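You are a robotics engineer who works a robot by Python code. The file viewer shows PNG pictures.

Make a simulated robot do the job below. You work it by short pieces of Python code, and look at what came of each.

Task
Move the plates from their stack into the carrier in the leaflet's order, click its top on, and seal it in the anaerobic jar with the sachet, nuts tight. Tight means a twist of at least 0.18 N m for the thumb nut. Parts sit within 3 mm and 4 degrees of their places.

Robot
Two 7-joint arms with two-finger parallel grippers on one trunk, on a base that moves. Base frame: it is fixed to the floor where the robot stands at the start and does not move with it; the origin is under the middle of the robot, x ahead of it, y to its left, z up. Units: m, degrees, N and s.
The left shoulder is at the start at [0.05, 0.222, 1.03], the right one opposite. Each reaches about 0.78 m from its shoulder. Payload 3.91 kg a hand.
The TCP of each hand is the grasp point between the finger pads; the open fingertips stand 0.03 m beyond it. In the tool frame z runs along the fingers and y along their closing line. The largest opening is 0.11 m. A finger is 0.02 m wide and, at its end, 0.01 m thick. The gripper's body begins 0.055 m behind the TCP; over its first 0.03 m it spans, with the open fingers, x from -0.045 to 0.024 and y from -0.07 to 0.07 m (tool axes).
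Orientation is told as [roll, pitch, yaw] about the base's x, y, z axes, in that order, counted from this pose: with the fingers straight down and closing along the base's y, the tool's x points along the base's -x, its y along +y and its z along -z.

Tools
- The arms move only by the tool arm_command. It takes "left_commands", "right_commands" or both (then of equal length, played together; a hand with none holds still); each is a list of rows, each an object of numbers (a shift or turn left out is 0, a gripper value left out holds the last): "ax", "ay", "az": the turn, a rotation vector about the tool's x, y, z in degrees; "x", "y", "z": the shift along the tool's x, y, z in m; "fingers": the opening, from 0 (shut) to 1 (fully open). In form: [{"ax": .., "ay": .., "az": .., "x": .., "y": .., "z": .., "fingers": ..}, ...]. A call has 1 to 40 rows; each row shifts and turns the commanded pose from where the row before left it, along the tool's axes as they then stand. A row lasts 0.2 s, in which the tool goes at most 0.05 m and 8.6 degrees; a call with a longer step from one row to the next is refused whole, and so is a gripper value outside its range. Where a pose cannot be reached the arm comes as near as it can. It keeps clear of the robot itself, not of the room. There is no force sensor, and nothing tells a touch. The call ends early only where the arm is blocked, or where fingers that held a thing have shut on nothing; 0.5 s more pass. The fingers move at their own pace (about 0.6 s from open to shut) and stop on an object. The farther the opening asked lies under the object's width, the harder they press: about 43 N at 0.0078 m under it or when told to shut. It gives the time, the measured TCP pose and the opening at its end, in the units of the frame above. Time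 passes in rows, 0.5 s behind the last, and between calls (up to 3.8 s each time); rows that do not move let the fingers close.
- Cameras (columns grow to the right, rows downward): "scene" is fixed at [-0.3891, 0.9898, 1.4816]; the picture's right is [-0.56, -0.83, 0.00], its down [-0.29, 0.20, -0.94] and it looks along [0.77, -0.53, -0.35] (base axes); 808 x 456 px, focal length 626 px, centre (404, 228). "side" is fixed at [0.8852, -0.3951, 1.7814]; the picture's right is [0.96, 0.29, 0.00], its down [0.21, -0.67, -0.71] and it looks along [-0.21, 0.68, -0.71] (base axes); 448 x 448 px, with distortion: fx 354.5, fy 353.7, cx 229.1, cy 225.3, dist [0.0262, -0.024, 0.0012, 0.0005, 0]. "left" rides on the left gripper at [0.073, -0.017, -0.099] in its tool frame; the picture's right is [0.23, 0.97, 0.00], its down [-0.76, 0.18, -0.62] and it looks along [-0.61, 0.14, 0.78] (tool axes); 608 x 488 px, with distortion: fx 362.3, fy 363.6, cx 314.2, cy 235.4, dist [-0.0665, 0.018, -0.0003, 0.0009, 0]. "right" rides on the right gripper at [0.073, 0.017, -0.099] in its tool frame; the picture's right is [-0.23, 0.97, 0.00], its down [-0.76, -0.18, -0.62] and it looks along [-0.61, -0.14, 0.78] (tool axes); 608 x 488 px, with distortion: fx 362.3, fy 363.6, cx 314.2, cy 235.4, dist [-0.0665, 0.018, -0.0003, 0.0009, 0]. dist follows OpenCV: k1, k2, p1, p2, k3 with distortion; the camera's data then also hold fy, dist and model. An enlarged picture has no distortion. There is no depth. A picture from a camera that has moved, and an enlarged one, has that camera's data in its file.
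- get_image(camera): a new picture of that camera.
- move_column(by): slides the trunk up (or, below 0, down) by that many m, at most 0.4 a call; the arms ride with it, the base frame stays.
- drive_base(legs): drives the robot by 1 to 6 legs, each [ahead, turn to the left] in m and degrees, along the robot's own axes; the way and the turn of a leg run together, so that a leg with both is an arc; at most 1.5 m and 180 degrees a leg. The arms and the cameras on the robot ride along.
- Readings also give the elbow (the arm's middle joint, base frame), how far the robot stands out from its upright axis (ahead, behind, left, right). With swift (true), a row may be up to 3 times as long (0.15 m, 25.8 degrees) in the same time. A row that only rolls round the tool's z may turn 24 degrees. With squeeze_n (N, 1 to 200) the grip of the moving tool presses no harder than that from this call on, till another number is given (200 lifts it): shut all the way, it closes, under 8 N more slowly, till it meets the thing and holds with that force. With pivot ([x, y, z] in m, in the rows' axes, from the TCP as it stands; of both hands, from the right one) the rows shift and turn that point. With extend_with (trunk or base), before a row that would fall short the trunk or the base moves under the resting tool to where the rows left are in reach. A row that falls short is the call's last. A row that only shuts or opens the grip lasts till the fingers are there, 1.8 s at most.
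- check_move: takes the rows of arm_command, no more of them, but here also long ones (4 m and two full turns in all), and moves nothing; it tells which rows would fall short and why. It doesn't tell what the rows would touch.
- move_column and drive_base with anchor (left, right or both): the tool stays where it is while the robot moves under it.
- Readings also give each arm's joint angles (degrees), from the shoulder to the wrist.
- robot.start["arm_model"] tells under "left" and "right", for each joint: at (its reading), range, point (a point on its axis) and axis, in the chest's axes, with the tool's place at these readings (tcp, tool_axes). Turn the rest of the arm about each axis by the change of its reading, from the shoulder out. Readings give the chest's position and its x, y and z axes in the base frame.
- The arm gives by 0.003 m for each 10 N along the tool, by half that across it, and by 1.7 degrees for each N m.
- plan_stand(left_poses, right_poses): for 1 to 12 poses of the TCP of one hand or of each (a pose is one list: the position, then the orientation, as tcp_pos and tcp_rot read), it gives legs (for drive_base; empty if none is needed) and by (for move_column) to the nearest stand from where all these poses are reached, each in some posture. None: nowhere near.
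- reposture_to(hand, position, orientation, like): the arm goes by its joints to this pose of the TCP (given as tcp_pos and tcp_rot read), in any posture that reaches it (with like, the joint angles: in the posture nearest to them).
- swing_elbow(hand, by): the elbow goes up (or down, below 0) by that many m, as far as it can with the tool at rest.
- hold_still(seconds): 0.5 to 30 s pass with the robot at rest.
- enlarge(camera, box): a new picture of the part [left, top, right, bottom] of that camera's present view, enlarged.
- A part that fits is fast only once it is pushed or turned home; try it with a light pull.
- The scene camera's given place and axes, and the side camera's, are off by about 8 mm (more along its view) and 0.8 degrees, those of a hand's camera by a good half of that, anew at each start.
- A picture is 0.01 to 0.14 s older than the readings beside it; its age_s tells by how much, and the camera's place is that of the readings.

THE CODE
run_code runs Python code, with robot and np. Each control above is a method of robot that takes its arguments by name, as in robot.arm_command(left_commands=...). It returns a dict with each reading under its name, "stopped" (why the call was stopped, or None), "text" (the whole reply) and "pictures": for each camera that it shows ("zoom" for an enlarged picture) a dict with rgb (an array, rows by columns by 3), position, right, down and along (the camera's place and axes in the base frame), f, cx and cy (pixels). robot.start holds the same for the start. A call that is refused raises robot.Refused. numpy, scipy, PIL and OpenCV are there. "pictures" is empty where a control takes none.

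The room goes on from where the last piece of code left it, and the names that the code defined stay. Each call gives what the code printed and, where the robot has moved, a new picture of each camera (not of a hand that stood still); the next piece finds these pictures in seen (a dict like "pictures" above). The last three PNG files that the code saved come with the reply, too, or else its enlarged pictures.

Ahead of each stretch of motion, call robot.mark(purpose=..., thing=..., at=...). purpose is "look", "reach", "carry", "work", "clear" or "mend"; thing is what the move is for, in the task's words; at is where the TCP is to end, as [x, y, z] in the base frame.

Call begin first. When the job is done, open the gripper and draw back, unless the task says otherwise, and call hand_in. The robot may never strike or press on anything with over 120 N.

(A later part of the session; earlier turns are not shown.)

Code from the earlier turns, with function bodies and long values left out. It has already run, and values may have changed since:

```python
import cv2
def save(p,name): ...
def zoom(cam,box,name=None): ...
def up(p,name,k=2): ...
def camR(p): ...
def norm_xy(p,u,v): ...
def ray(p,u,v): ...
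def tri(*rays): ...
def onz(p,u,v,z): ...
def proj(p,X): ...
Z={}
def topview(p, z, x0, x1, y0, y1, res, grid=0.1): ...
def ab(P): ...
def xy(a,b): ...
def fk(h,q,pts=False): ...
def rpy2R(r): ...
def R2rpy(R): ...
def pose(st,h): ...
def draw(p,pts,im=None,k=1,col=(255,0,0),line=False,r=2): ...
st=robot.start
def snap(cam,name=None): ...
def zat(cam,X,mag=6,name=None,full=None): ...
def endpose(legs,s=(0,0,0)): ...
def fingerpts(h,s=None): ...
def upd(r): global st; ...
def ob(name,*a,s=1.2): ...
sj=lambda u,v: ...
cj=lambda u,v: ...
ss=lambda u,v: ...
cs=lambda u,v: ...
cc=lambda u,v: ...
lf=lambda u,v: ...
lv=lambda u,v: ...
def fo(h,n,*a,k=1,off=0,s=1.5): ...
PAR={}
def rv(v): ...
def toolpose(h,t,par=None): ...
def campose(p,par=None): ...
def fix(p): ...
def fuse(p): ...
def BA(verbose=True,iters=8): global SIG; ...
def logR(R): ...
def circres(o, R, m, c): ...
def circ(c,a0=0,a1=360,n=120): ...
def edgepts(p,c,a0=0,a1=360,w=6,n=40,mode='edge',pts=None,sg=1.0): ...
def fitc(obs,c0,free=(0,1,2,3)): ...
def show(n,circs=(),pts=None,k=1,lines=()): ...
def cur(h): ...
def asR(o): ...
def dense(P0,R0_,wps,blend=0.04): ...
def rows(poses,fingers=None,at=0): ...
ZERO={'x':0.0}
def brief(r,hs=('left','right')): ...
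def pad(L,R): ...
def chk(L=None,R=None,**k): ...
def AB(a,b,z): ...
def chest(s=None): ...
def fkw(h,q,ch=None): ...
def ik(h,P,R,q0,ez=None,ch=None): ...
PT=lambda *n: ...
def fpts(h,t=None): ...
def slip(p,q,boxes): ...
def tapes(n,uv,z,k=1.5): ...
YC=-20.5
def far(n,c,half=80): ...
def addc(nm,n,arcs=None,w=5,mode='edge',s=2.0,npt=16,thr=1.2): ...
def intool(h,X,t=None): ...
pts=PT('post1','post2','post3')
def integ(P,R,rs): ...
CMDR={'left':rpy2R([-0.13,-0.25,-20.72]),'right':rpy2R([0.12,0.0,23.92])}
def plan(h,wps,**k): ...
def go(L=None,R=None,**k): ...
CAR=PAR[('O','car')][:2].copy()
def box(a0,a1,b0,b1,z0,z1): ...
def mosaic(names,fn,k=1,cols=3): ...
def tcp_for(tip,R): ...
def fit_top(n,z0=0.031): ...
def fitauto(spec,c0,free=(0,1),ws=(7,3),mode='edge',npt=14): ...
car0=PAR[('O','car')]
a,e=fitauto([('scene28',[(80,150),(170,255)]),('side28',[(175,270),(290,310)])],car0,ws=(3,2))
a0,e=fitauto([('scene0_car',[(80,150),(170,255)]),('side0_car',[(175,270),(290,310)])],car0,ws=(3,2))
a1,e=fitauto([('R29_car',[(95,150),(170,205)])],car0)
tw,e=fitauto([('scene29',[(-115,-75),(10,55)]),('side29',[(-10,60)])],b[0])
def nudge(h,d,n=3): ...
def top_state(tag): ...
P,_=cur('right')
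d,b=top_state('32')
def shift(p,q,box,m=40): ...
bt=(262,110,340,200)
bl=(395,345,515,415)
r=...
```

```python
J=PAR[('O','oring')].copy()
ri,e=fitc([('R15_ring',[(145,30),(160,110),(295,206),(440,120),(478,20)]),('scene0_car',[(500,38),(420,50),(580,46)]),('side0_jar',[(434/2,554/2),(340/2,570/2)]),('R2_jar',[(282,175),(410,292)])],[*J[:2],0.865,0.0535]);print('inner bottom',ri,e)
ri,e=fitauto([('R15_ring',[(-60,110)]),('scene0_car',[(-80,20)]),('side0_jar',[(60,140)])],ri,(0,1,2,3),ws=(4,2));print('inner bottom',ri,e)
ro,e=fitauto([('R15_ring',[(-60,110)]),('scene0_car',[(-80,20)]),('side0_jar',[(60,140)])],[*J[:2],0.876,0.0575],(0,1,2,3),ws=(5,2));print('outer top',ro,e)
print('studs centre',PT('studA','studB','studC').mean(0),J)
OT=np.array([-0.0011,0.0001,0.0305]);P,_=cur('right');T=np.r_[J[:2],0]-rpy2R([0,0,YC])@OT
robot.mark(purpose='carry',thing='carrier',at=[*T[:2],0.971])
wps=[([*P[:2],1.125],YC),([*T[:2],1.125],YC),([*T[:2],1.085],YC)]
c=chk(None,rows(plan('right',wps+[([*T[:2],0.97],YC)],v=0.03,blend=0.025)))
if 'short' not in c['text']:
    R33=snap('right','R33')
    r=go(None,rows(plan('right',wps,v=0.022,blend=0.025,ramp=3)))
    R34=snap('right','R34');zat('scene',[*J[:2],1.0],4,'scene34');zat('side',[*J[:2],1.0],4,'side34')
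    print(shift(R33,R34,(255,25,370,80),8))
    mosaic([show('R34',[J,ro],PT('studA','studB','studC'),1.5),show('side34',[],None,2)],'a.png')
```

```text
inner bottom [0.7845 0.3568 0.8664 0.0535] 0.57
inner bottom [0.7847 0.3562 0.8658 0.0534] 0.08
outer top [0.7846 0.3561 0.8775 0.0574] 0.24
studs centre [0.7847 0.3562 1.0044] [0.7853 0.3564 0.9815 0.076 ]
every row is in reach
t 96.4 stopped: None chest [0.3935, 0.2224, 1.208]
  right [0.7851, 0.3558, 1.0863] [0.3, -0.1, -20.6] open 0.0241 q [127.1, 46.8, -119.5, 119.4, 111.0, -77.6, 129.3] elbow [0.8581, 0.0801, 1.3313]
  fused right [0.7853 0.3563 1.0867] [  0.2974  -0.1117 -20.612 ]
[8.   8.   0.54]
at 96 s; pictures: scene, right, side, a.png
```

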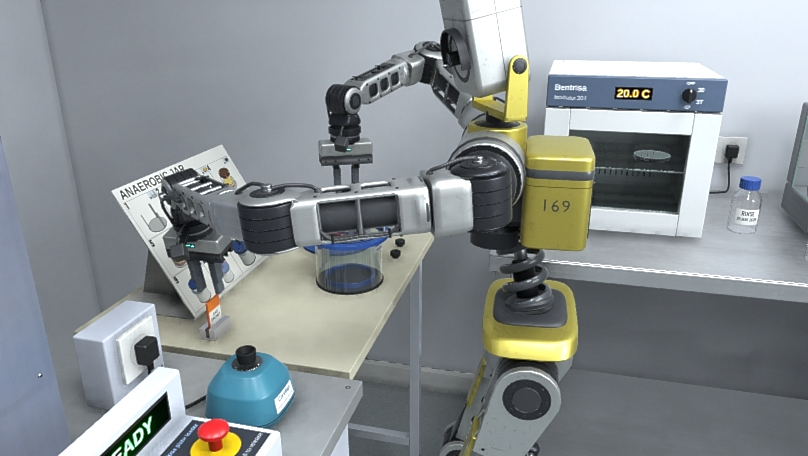

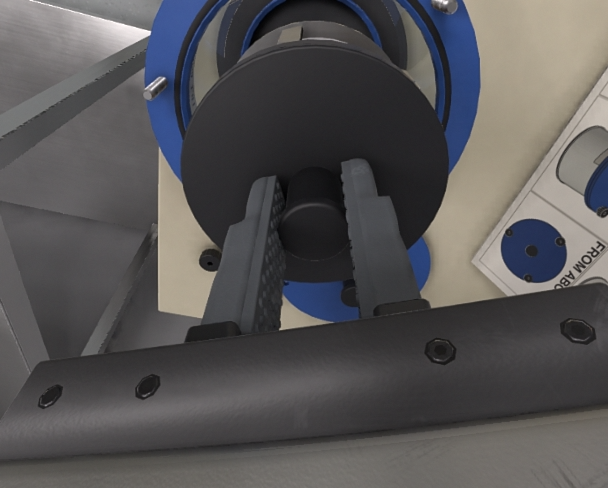

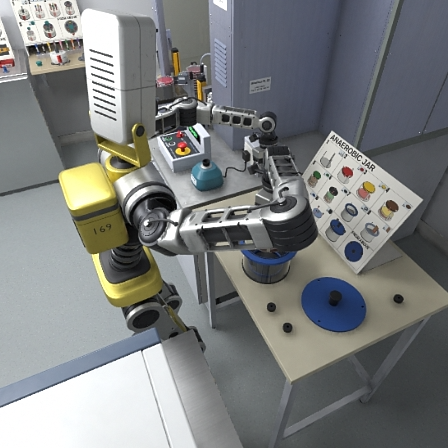

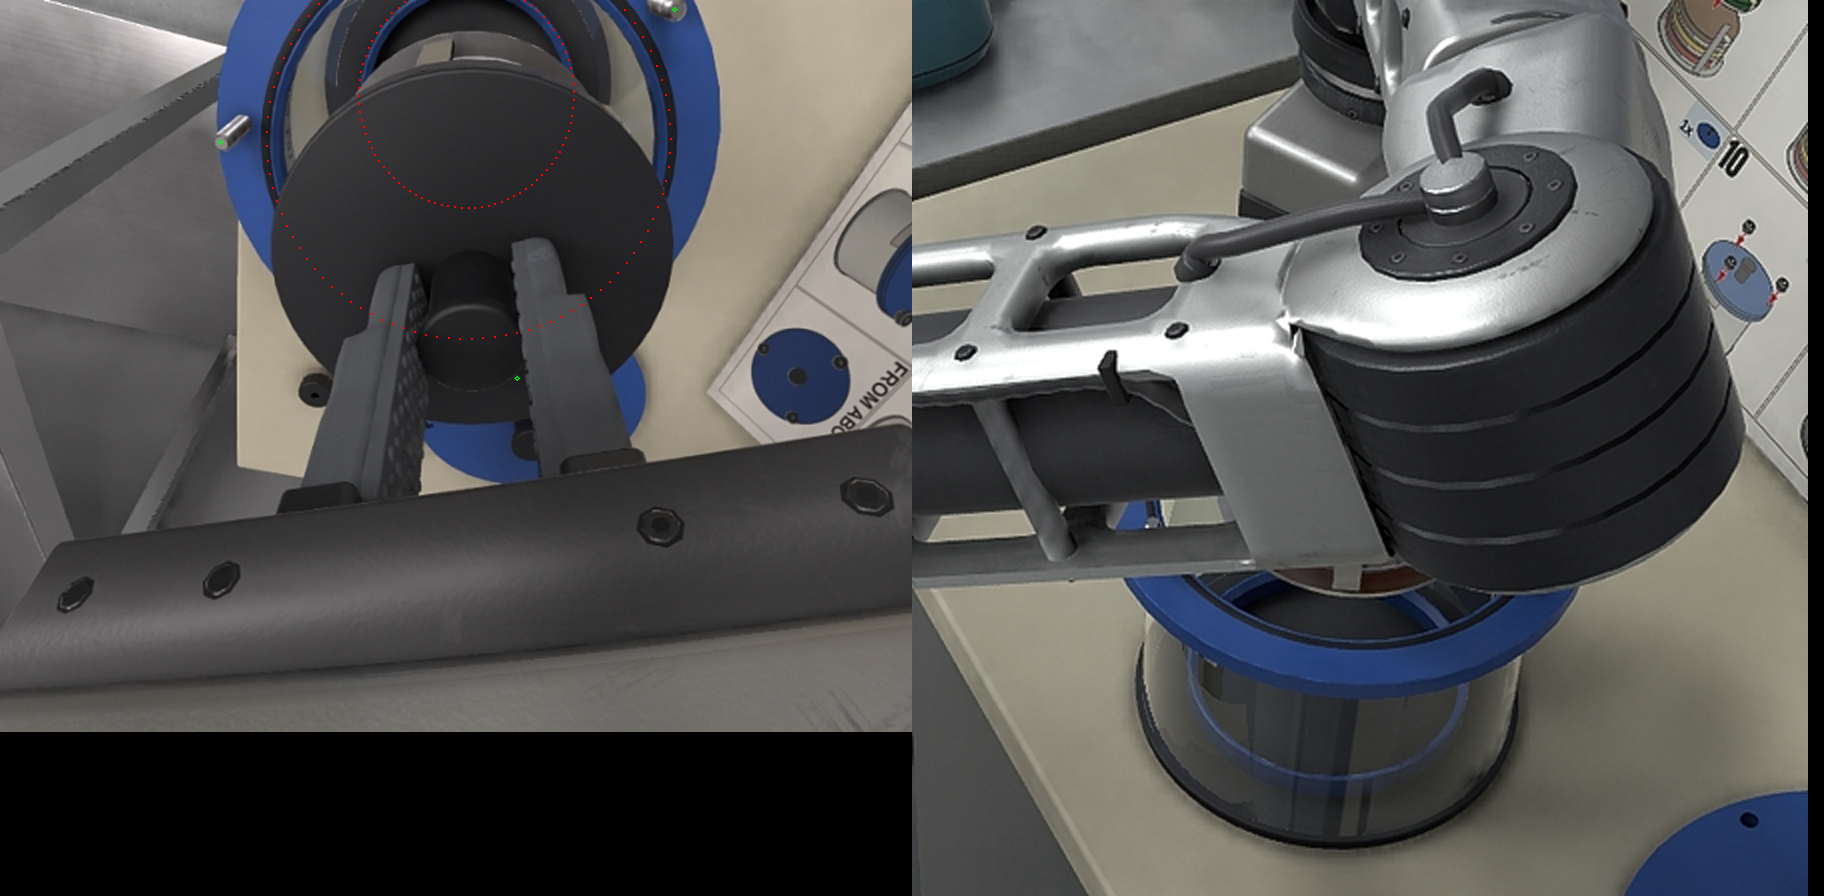

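```python
JC=np.array([0.7847,0.3562]);RO=np.r_[JC,0.8775,0.0574]
def car_state(tag):
    Rr=snap('right','R'+tag);P,Rm=cur('right');n='R'+tag+'_z';zat('right',P+Rm@[0.02,0,0.1025],1.6,n,Rr)
    a1,e=fitauto([(n,[(105,150),(170,200)])],np.r_[P+Rm@[-0.0011,0,0.1025],car0[3]],ws=(4,2));print('base',a1,e,intool('right',a1[:3]));return a1,n
a1,n=car_state('34')
o,e=fitauto([(n,[(70,120),(225,270)])],J,mode='dark');print('oring',o,e,((o-J)*1000)[:2])
g,e=fitauto([(n,[(75,110),(195,235)])],RO,ws=(4,2));print('ring',g,e,((g-RO)*1000)[:2])
jc=(g[:2]+JC+(o-J)[:2])/2;d=jc-a1[:2];print('shift',d*1000)
assert np.linalg.norm(d)<0.004
P,_=cur('right')
r=go(None,rows(plan('right',[([*(P[:2]+d),1.06],None),([*(P[:2]+d),0.988],None)],v=0.018,blend=0.01)))
a1,n=car_state('35');g,e=fitauto([(n,[(110,200)])],RO,ws=(5,2));print('ring',g,e,'diff',((g-a1)*1000)[:2])
zat('scene',[*JC,0.9],6,'scene35');zat('side',[*JC,0.9],6,'side35')
mosaic([show(n,[g,a1],None,1.5),np.vstack([Z['scene35']['rgb'],cv2.copyMakeBorder(Z['side35']['rgb'],0,0,0,360,0)])],'a.png')
```

```text
base [0.7867 0.3568 0.9842 0.0519] 0.22 [-0.001   0.0004  0.1025]
oring [0.7843 0.358  0.9815 0.076 ] 0.68 [-1.0084  1.5786]
ring [0.7852 0.3567 0.8775 0.0574] 0.03 [0.4596 0.4904]
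shift [-2.2877  0.4844]
t 98.5 stopped: None chest [0.3936, 0.2223, 1.2081]
  right [0.7834, 0.3579, 0.985] [0.3, -0.1, -20.6] open 0.0241 q [114.7, 44.5, -125.7, 121.1, 96.3, -66.1, 135.3] elbow [0.8737, 0.1086, 1.2921]
  fused right [0.7828 0.3578 0.9856] [  0.3024  -0.014  -20.6509]
base [0.7841 0.3582 0.8831 0.0519] 0.06 [-0.0011  0.0003  0.1025]
ring [0.7861 0.3558 0.8775 0.0574] 0.48 diff [ 2.0477 -2.3501]
at 98 s; pictures: scene, right, side, a.png
```

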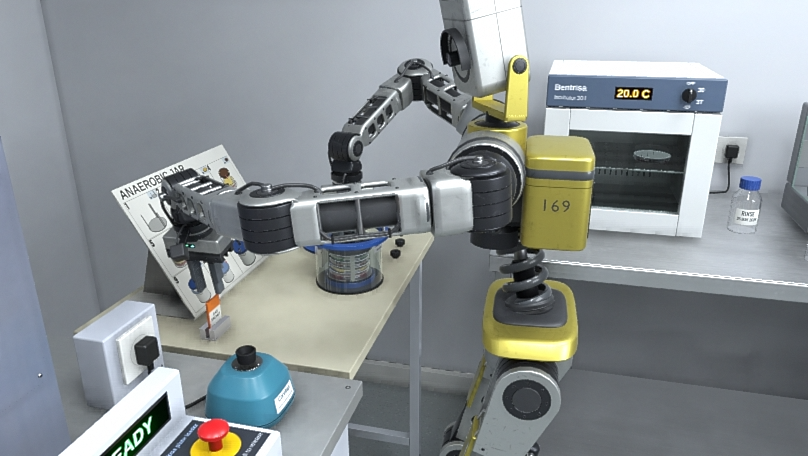

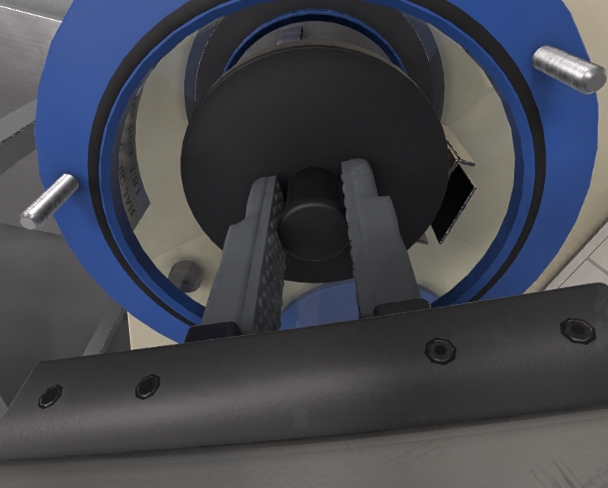

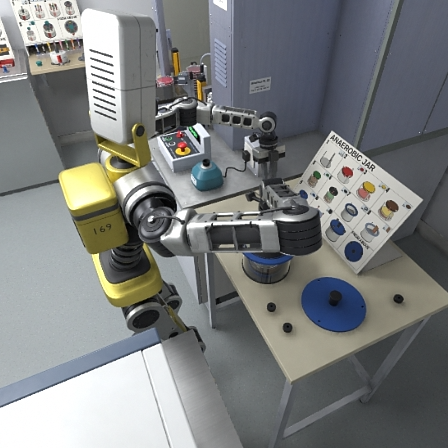

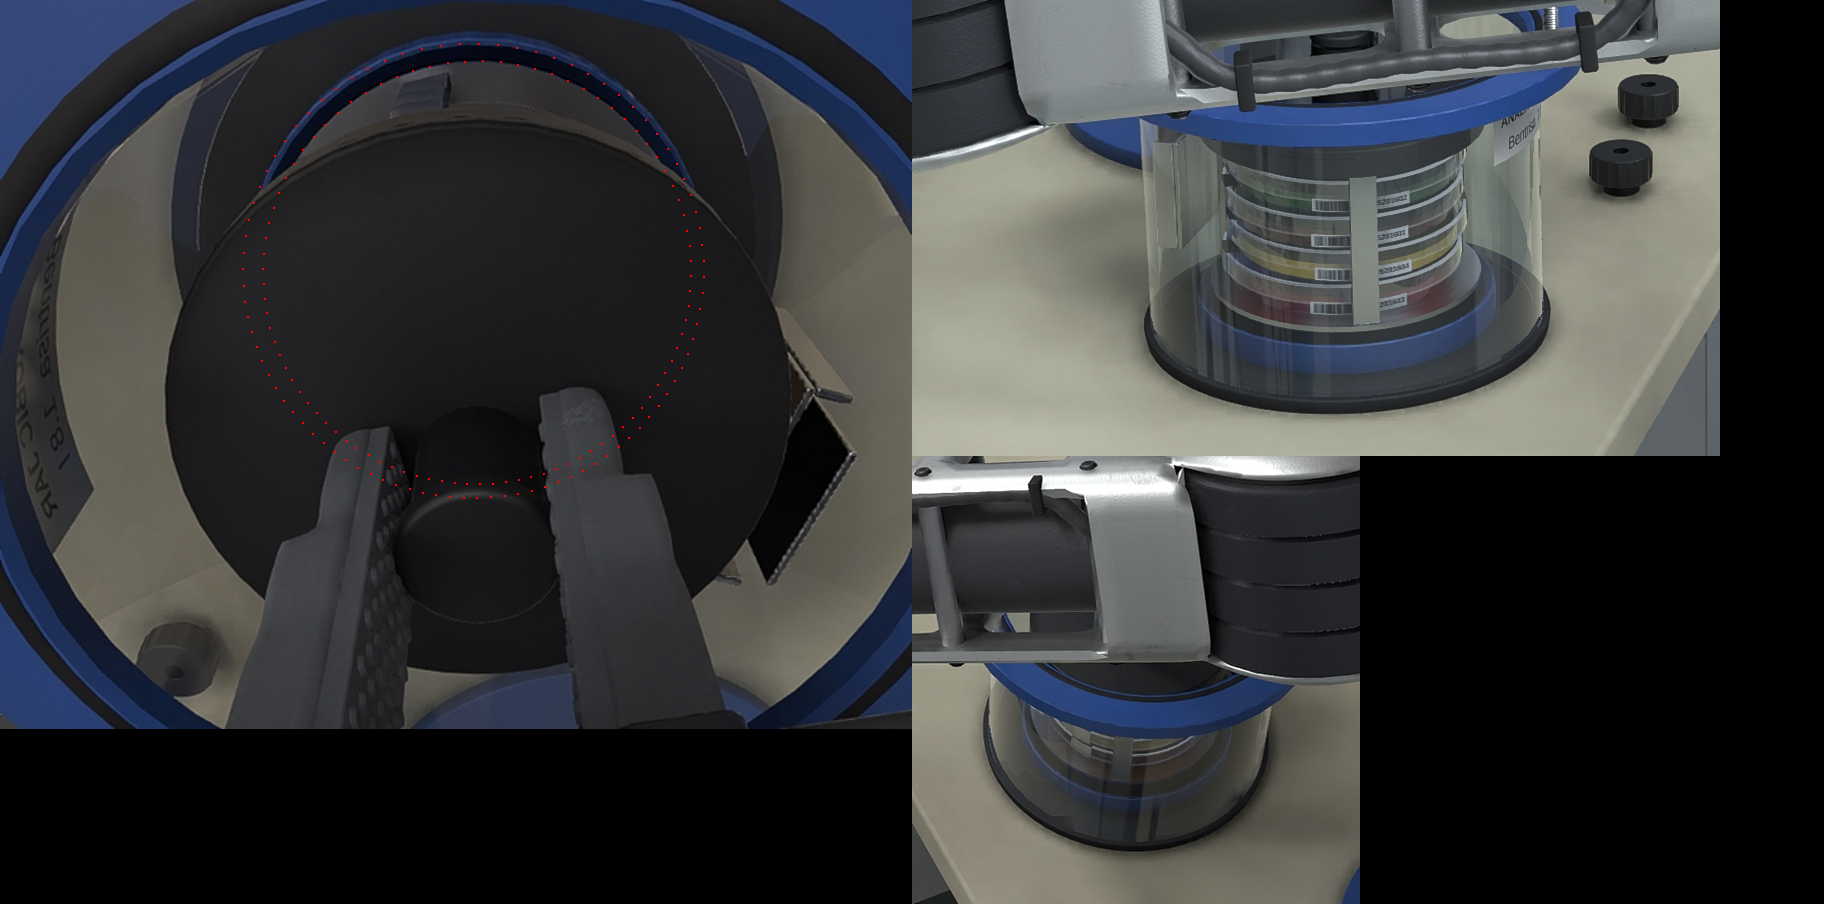

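```python
R35=Z['R35'];zat('right',PT('studA')[0],6,'R35_A',R35);zat('right',PT('studB')[0],6,'R35_B',R35)
mosaic([show(n,[],PT('studA','studB')) for n in('R35_A','R35_B')],'a.png')
o,e=fitauto([('R35',[(5,70),(225,290)])],J,mode='dark',ws=(5,3));print('oring',e,((o-J)*1000)[:2])
b,e=fitauto([('scene35',[(70,140),(185,250)])],a1,ws=(3,2));print('base by scene',b,e)
```

```text
oring 0.65 [1.4446 0.5318]
base by scene [0.7828 0.3582 0.8831 0.0519] 0.94
at 98 s; pictures: a.png
```

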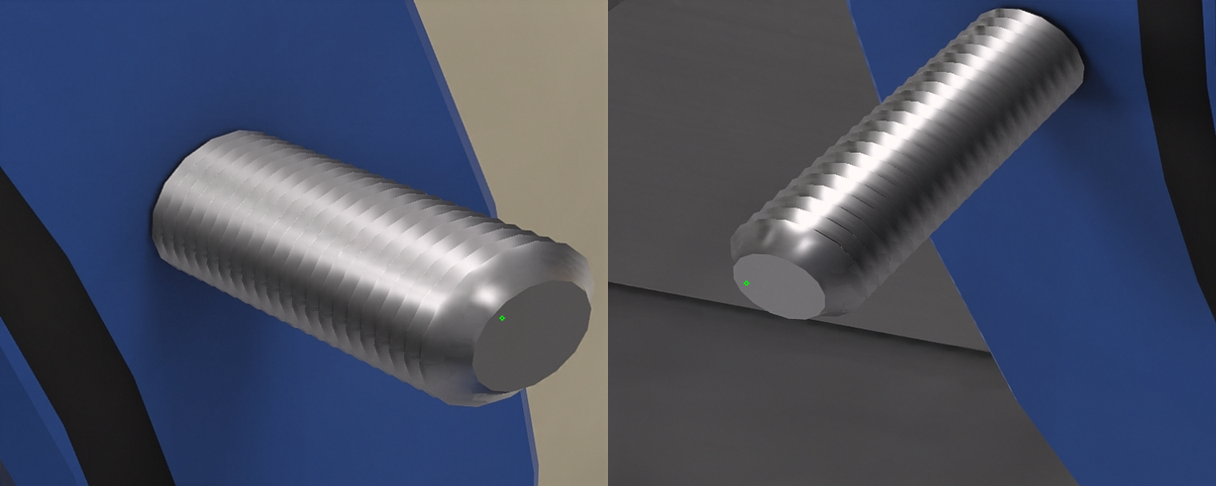

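```python
ob('studA',('R35_A',531,336),s=2.5);ob('studB',('R35_B',779-608,286),s=2.5)
BA(False);P,Rm=cur('right');JC=PT('studA','studB','studC').mean(0)[:2];foot=P+Rm@[-0.0011,0.0003,0.105];print(P,foot,JC)
d=0.85*(JC-foot[:2]);print(d*1000);assert np.linalg.norm(d)<0.004
r=go(None,nudge('right',[*d,-0.0015],2)+nudge('right',[0,0,0.8665-foot[2]+0.0015],4))
a1,n=car_state('36')
zat('scene',[*JC,0.9],6,'scene36');zat('side',[*JC,0.9],6,'side36');print(shift(Z['scene35'],Z['scene36'],(395,190,500,280),50),Z['scene35']['cx'],Z['scene36']['cx'],Z['scene35']['cy'],Z['scene36']['cy'])
mosaic([show(n,[],None,1.5),np.vstack([Z['scene36']['rgb'],cv2.copyMakeBorder(Z['side36']['rgb'],0,0,0,360,0)])],'a.png')
```

```text
chi2 242.9 dof 546 bad [(('ho2', 'scene0_sach'), np.float64(3.4)), (('sl1', 'side0_stack'), np.float64(3.3)), (('sl2', 'side0_stack'), np.float64(2.9))]
[0.782  0.3572 0.9855] [0.7833 0.3576 0.8805] [0.785  0.3563]
[ 1.4341 -1.0511]
t 99.9 stopped: None chest [0.3935, 0.2224, 1.2081]
  right [0.7838, 0.3547, 0.9733] [0.3, -0.1, -20.6] open 0.0241 q [112.9, 44.6, -126.5, 120.7, 94.1, -64.7, 135.5] elbow [0.8761, 0.1127, 1.2852]
  fused right [0.7837 0.3551 0.9731] [  0.2678  -0.0695 -20.5843]
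base [0.7851 0.3554 0.8706 0.0519] 0.23 [-0.0011  0.0003  0.1025]
[ 2.   30.5   0.95] 760.1 760.1 12.5 12.5
at 100 s; pictures: scene, right, side, a.png
```

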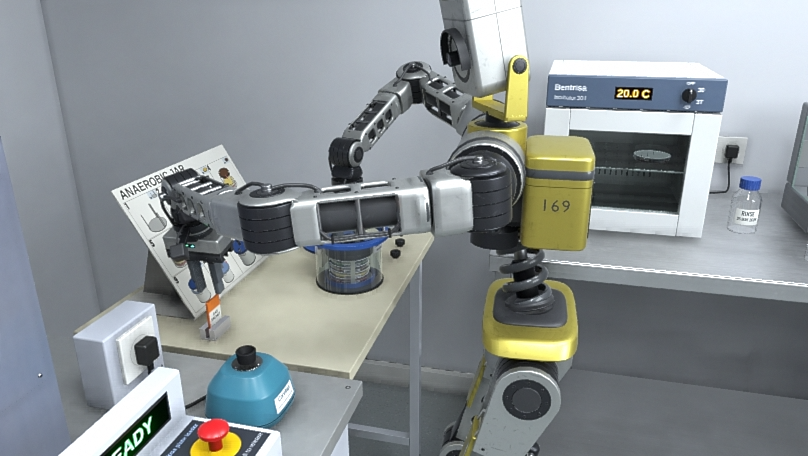

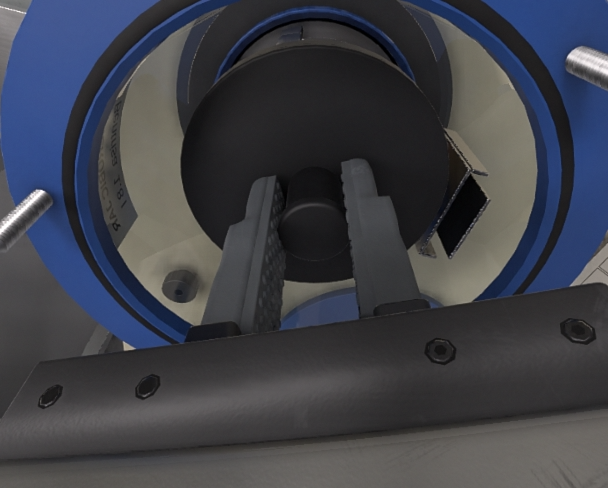

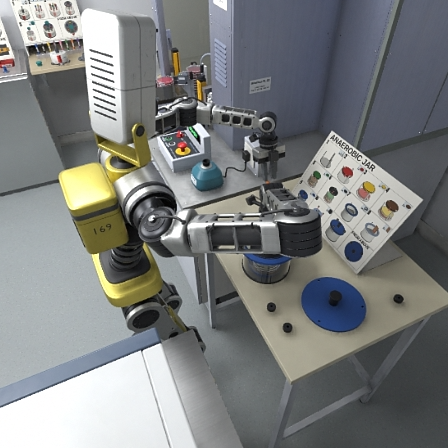

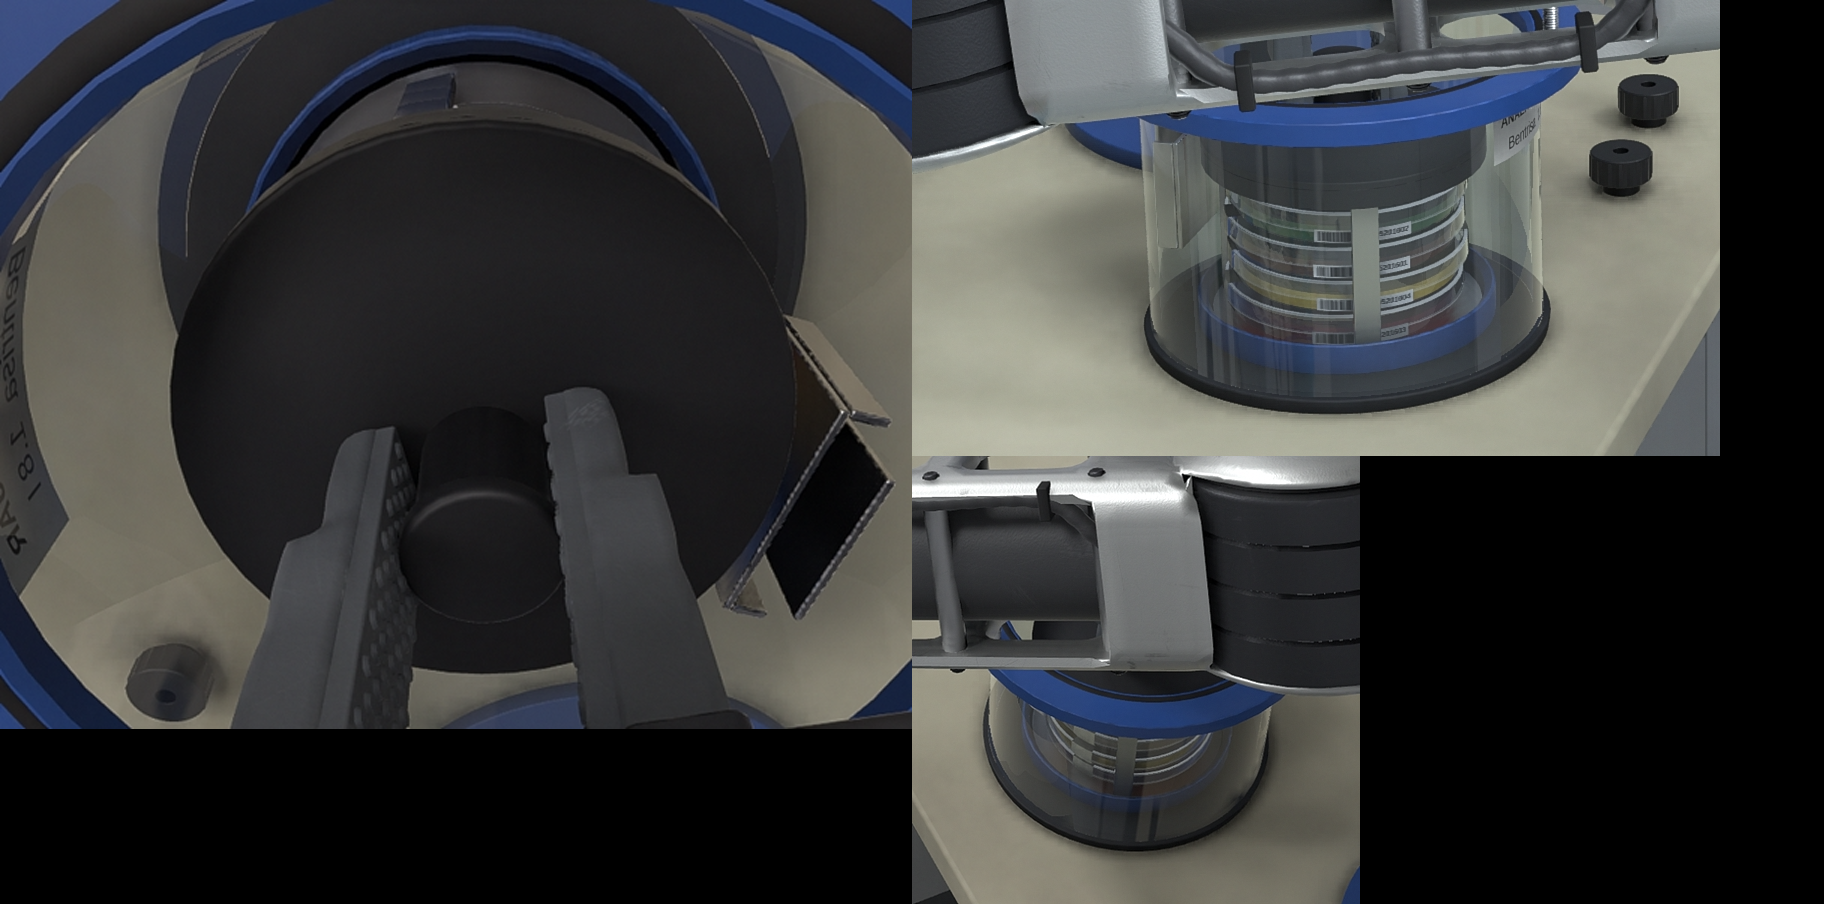

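```python
def ang3(X):
    c=X.mean(0);return c,np.degrees(np.angle(np.sum(((X[:,0]-c[0])+1j*(X[:,1]-c[1]))**3)))/3,np.linalg.norm((X-c)[:,:2],axis=1)
cs_,as_,rs_=ang3(PT('studA','studB','studC'));ch_,ah_,rh_=ang3(PT('H1','H2','H3'));print(cs_,as_,rs_,ch_,ah_,rh_)
YL=YC+ah_-as_;print(YL)
r=go(None,[{'z':0.0015},{'z':0.0015},ZERO,{'fingers':0.5}])
zat('scene',[*JC,0.9],6,'scene37');print(shift(Z['scene36'],Z['scene37'],(395,220,500,310),30))
robot.mark(purpose='reach',thing='jar lid',at=[*ch_[:2],0.90])
P,_=cur('right')
R=rows(plan('right',[([*P[:2],1.075],None),([*ch_[:2],1.075],YL),([*ch_[:2],0.946],YL)],v=0.04,blend=0.055,ramp=2.5),fingers=0.55,at=6);c=chk(None,R)
if 'short' not in c['text']:
    r=go(None,R)
    R38=snap('right','R38');L38=snap('left','L38');zat('left',AB(0.998,0.0385,0.92),2.5,'L38_sach',L38);zat('scene',AB(0.998,0.0385,0.93),6,'scene38');zat('side',AB(0.998,0.0385,0.93),6,'side38')
    bx=box(0.9955,1.0005,0.0175,0.0595,0.864,0.936)
    mosaic([show('L38_sach',[],PT('ho1','ho2'),1.5,lines=bx),np.vstack([show('scene38',[],fpts('left'),lines=bx),cv2.copyMakeBorder(show('side38',[],fpts('left'),lines=bx),0,0,0,360,0)])],'a.png')
```

```text
[0.785  0.3563 1.0043] -18.420384517533865 [0.084 0.084 0.084] [1.0096 0.2685 0.8678] 6.590687363012848 [0.0839 0.0838 0.0838]
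4.511071880546712
t 101.0 stopped: None chest [0.3931, 0.2223, 1.2081]
  right [0.785, 0.3561, 0.9705] [0.1, 0.0, -20.6] open 0.0552 q [112.4, 44.4, -126.5, 120.3, 94.1, -64.7, 135.3] elbow [0.8738, 0.1095, 1.2856]
  fused right [0.7837 0.3557 0.9703] [  0.0234  -0.0222 -20.5943]
[-0.75  3.5   0.95]
every row is in reach
t 104.2 stopped: None chest [0.3933, 0.2224, 1.2083]
  right [1.0101, 0.2706, 0.9447] [-0.1, 0.0, 4.6] open 0.0602 q [103.0, 60.5, -123.1, 83.8, 99.1, -69.3, 60.0] elbow [0.8759, 0.0356, 1.2344]
  fused right [1.0097 0.2707 0.9442] [-0.0816  0.0095  4.57  ]
at 104 s; pictures: scene, right, side, a.png
```

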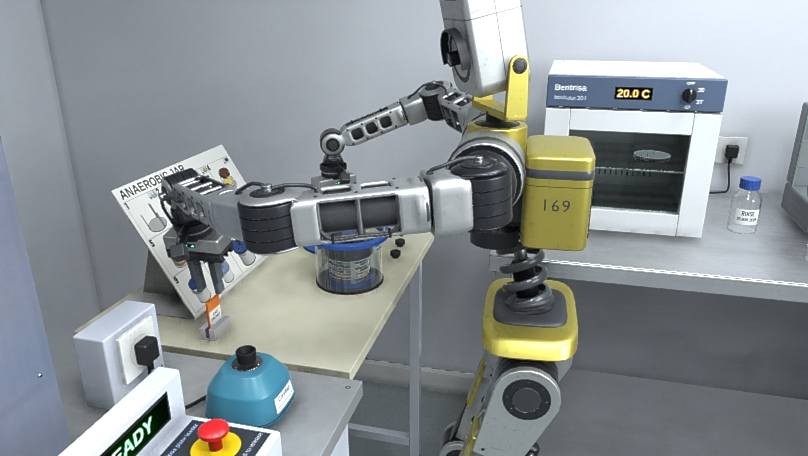

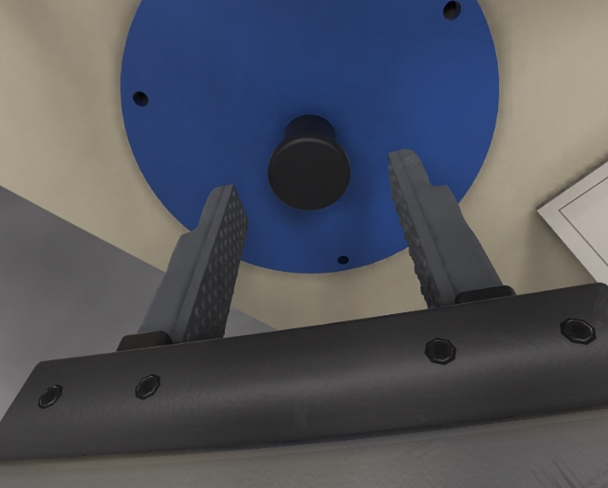

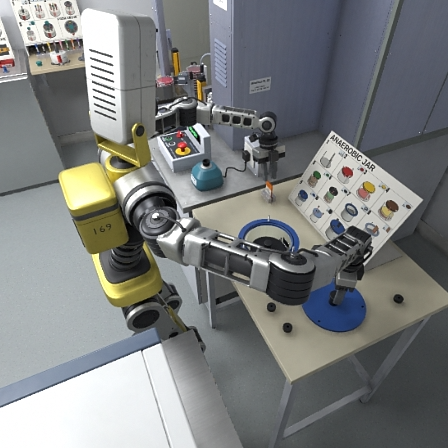

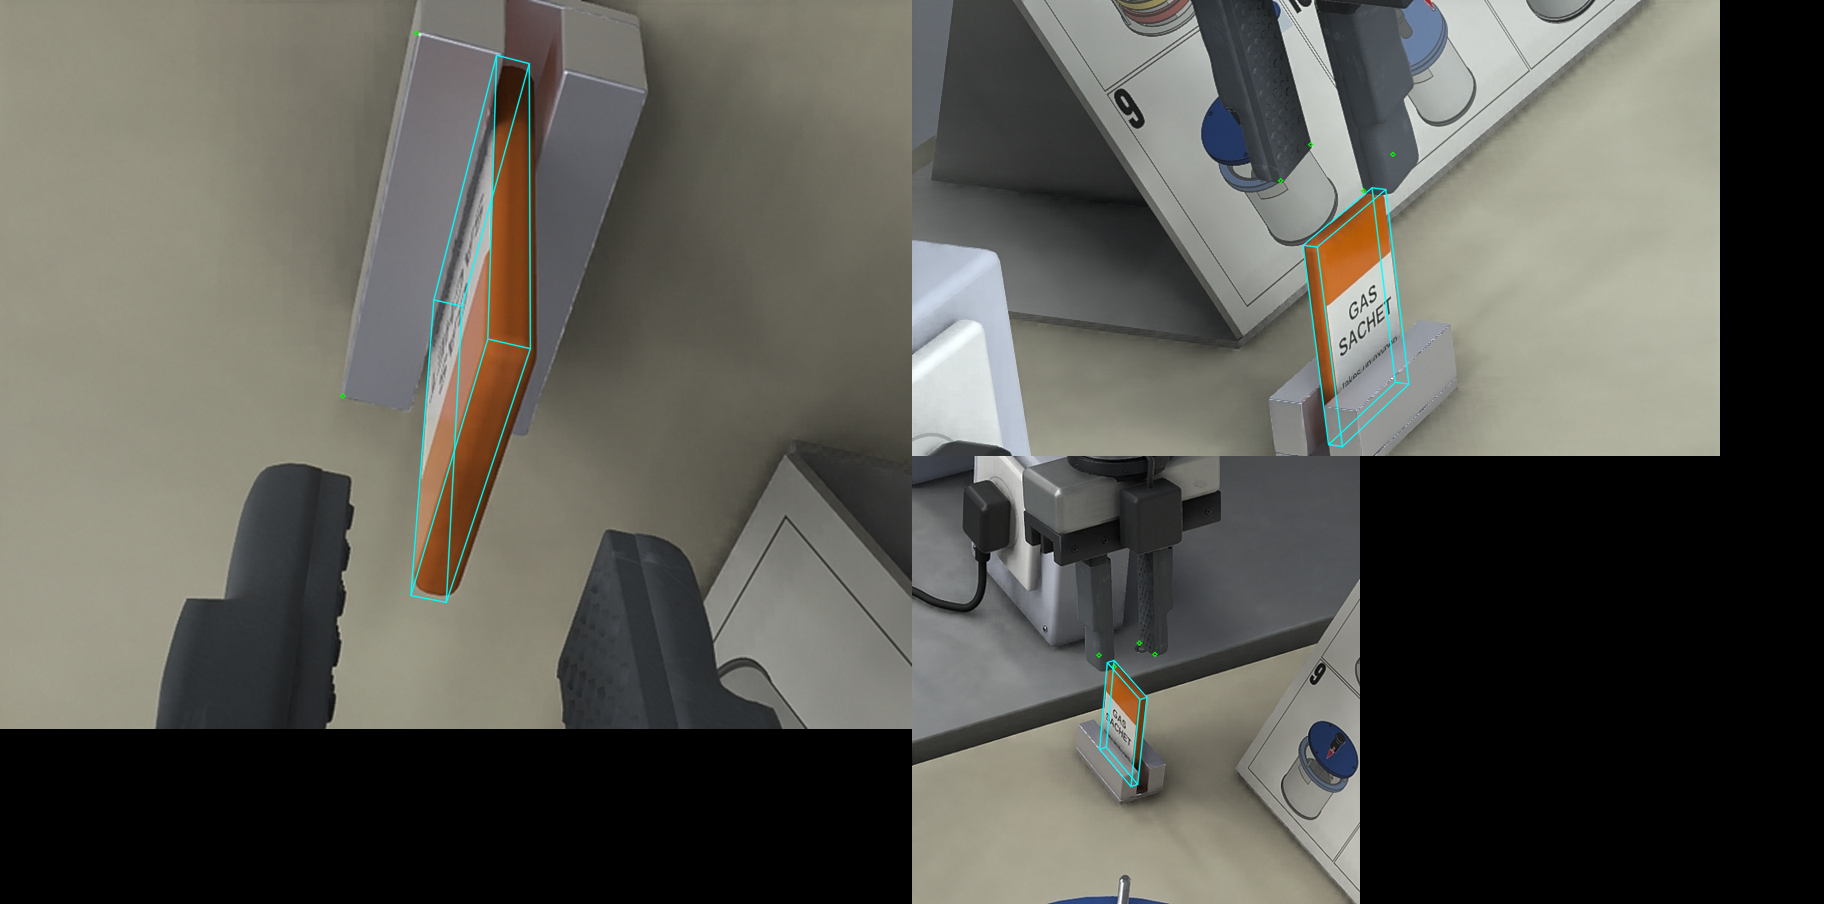

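```python
ob('ho1',('L38_sach',343/1.5,397/1.5),s=2);ob('ho2',('L38_sach',419/1.5,35/1.5),s=2);ob('leafBL',('L38_sach',786/1.5,516/1.5))
fo('left','scene38',(1,1,1280,181),(-1,1,1311,146),off=912,s=2)
BA(False);print(cur('left')[0])
RS=[0,-12,-48.2];g=tcp_for(AB(0.9984,0.0385,0.9255),RS)
robot.mark(purpose='reach',thing='sachet',at=g.tolist())
r=go(rows(plan('left',[(g,RS)],v=0.016))+[ZERO,{'fingers':0.0}],squeeze_n=200)
L39=snap('left','L39');BS=[180,0,450,260];Z['L39_s']=zoom('left',BS);Z['L39_s'].update(cam='left',t=st['t']);zat('scene',AB(0.998,0.0385,0.93),6,'scene39');zat('side',AB(0.998,0.0385,0.93),6,'side39')
robot.mark(purpose='carry',thing='sachet',at=tcp_for(AB(0.887,-0.256,0.985),RS).tolist())
P,_=cur('left')
r=go(rows(plan('left',[(P+[0,0,0.035],None)],v=0.014)))
L40=snap('left','L40');Z['L40_s']=zoom('left',BS);Z['L40_s'].update(cam='left',t=st['t']);zat('scene',AB(0.998,0.0385,0.93),6,'scene40');zat('side',AB(0.998,0.0385,0.93),6,'side40')
bx=box(0.9955,1.0013,0.0175,0.0595,0.864,0.9355);BT=[intool('left',np.array(l),Z['L39']['t']) for l in bx]
def sach_lines():
    P,Rm=cur('left');return [l@Rm.T+P for l in BT]
mosaic([show('L39_s',lines=bx),show('L40_s',lines=sach_lines())],'a.png',k=1.5)
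mosaic([np.vstack([show('scene39',lines=bx),show('scene40',lines=sach_lines())]),show('side40',lines=sach_lines(),k=2)],'b.png')
```

```text
chi2 247.0 dof 562 bad [(('ho2', 'scene0_sach'), np.float64(3.6)), (('sl1', 'side0_stack'), np.float64(3.3)), (('sl2', 'side0_stack'), np.float64(2.9))]
[0.7136 0.6981 0.9829]
t 105.8 stopped: None chest [0.3933, 0.2223, 1.2082]
  left [0.716, 0.6969, 0.952] [0.1, -11.9, -48.1] open 0.0053 q [82.3, 21.9, -90.0, 61.2, 94.7, -76.9, -55.0] elbow [0.4075, 0.6772, 1.1723]
  fused left [0.716  0.6967 0.9527] [  0.1195 -11.9037 -48.1045]
t 107.3 stopped: None chest [0.3934, 0.2224, 1.2082]
  left [0.7162, 0.6956, 0.9897] [0.1, -11.9, -48.1] open 0.0053 q [85.3, 22.5, -88.2, 62.8, 95.6, -80.8, -53.7] elbow [0.4045, 0.6831, 1.1818]
  fused left [0.7158 0.6959 0.989 ] [  0.0829 -11.8628 -48.0739]
at 107 s; pictures: scene, left, side, a.png, b.png
```

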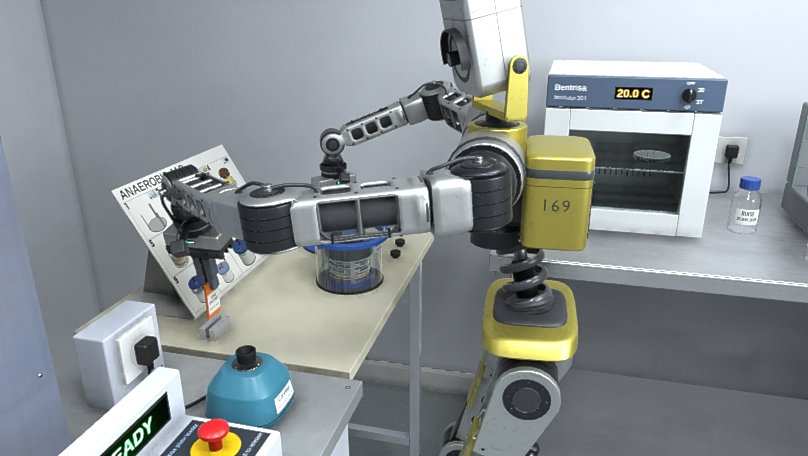

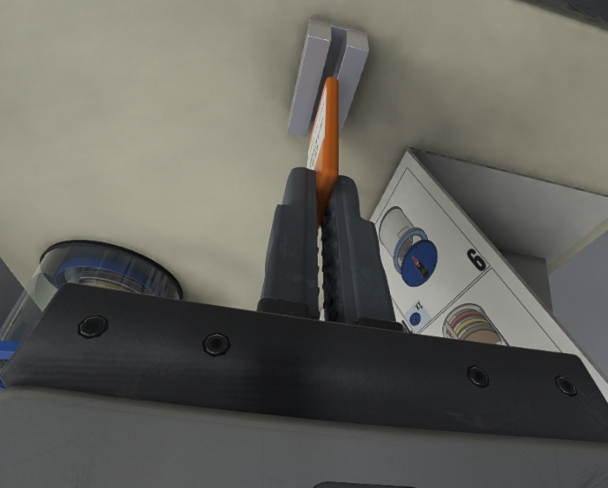

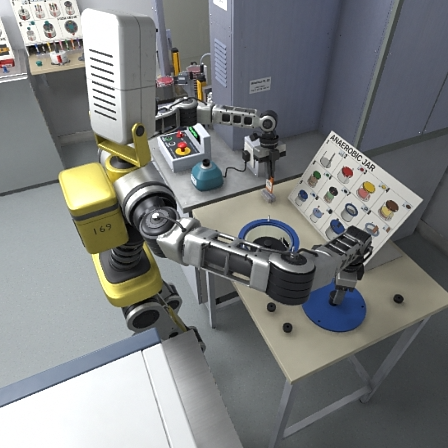

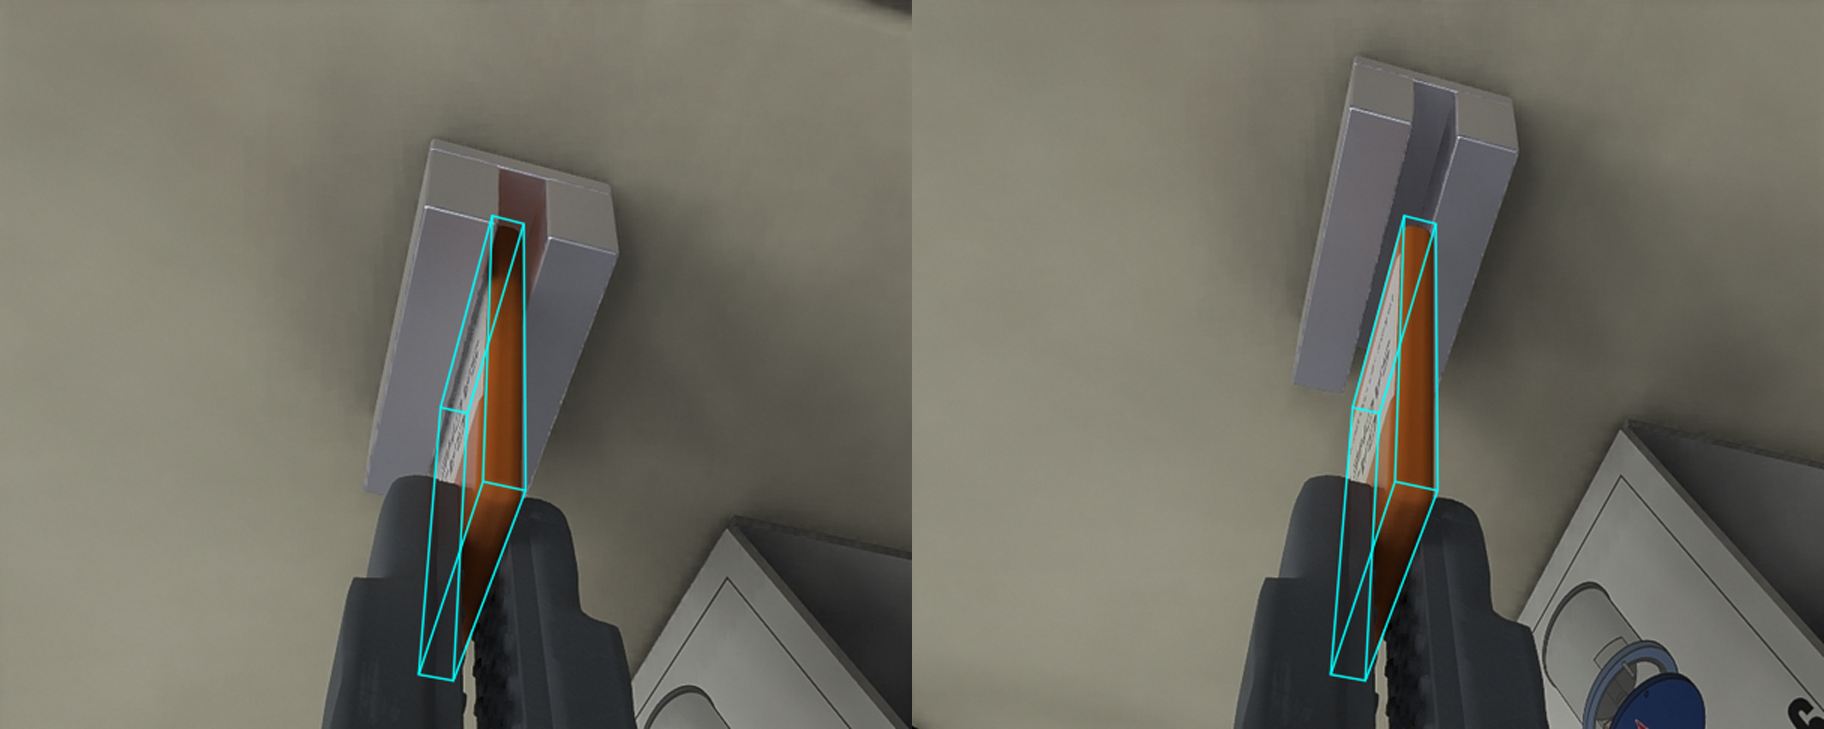

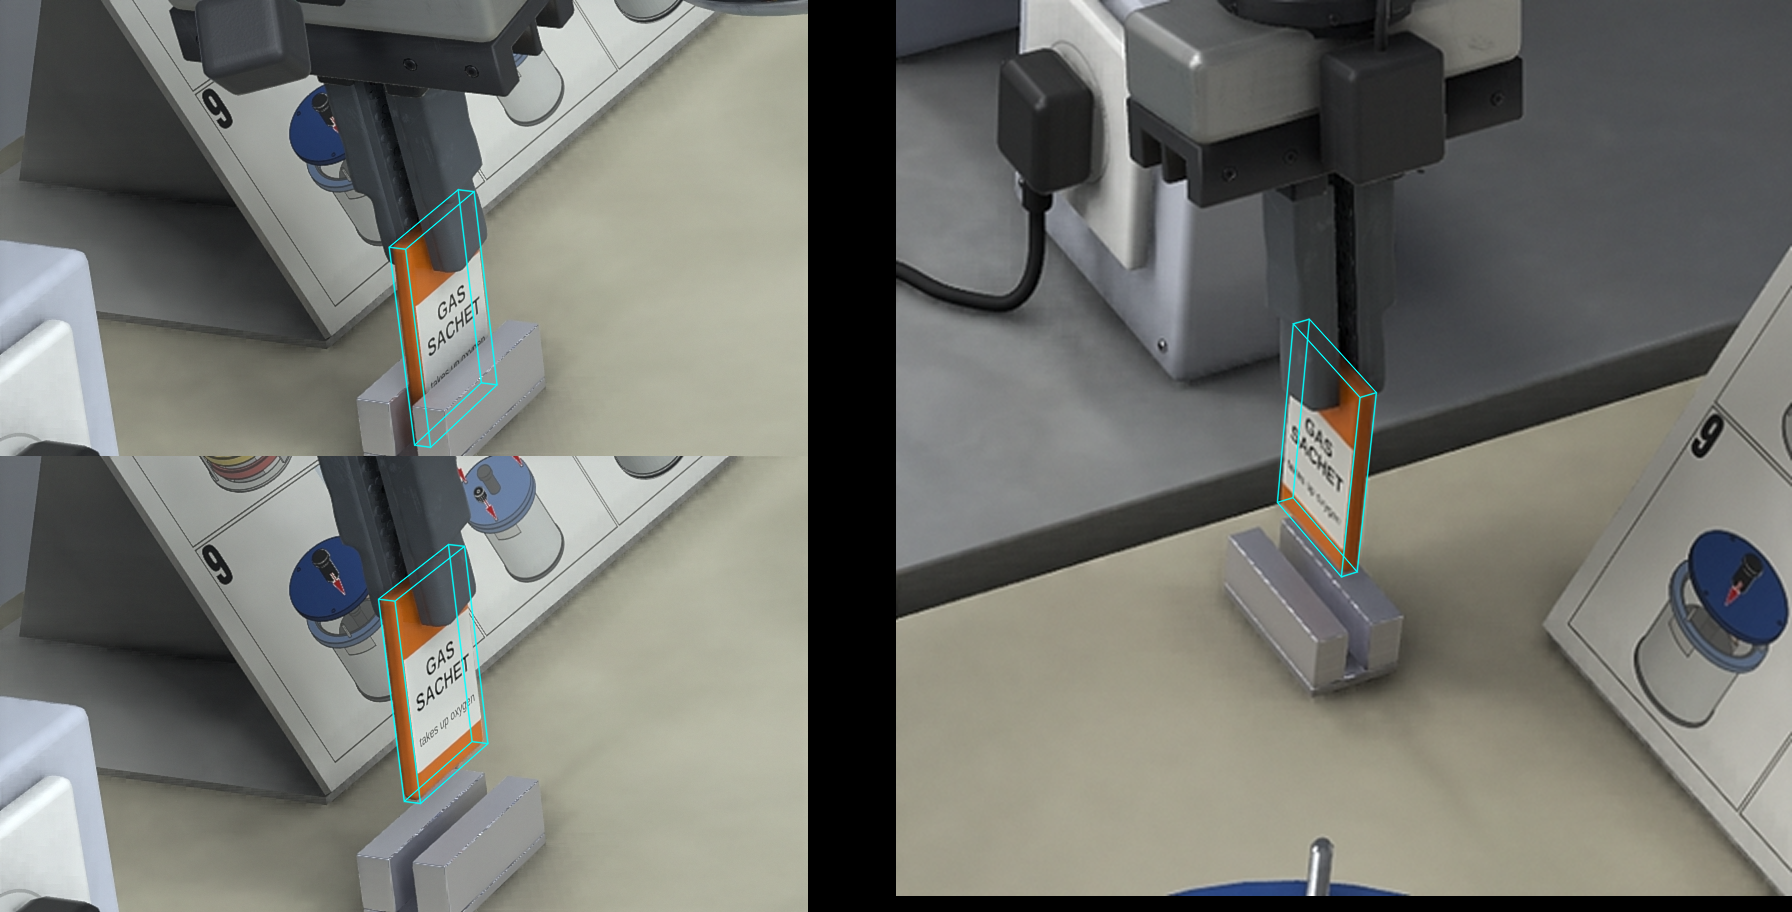

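```python
SB=BT[0][:4].mean(0);print(SB);RS=[0,-11.9,-48.4];Rs=asR(RS)
def tcp_sach(a,b,z): return AB(a,b,z)-Rs@SB
pkc=np.array([ab(x) for x in PT('pk1','pk2','pk3','pk4')]);print(pkc,pkc.mean(0))
PA,PB=pkc.mean(0)[:2];P,_=cur('left')
wps=[(tcp_sach(0.985,0.01,1.02),RS,0.07),(tcp_sach(PA-0.006,PB,1.02),RS,0.025),(tcp_sach(PA-0.001,PB,0.953),RS)]
c=chk(rows(plan('left',wps+[(tcp_sach(PA,PB,0.92),RS)],v=0.035)))
if 'short' not in c['text']:
    r=go(rows(plan('left',wps,v=0.03,ramp=3.5)))
    def sach_pics(tag):
        Lq=snap('left','L'+tag);zat('left',AB(PA,PB,0.95),3.5,'L%s_s'%tag,Lq);zat('scene',AB(PA,PB,0.96),6,'scene'+tag);zat('side',AB(PA,PB,0.96),6,'side'+tag)
        mosaic([show('L%s_s'%tag,[],PT('pk1','pk2','pk3','pk4'),1.5,sach_lines()[:1]),np.vstack([show('scene'+tag),cv2.copyMakeBorder(show('side'+tag),0,0,0,360,0)])],'a.png')
    sach_pics('41');P,Rm=cur('left');print(ab(P+Rm@SB))
```

```text
[0.0131 0.0002 0.0879]
[[ 0.8819 -0.28    0.9398]
 [ 0.8821 -0.2324  0.9393]
 [ 0.8915 -0.273   0.948 ]
 [ 0.8916 -0.2397  0.9477]] [ 0.8868 -0.2563  0.9437]
every row is in reach
t 111.4 stopped: None chest [0.3933, 0.2224, 1.2077]
  left [0.8272, 0.4026, 1.0422] [-0.2, -12.0, -48.5] open 0.0053 q [92.8, -14.2, -89.7, 58.5, 96.9, -80.0, -21.0] elbow [0.5381, 0.5498, 1.2197]
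  fused left [0.8273 0.4027 1.0422] [ -0.2378 -11.9331 -48.4436]
[ 0.8853 -0.2551  0.9535]
at 111 s; pictures: scene, left, side, a.png
```

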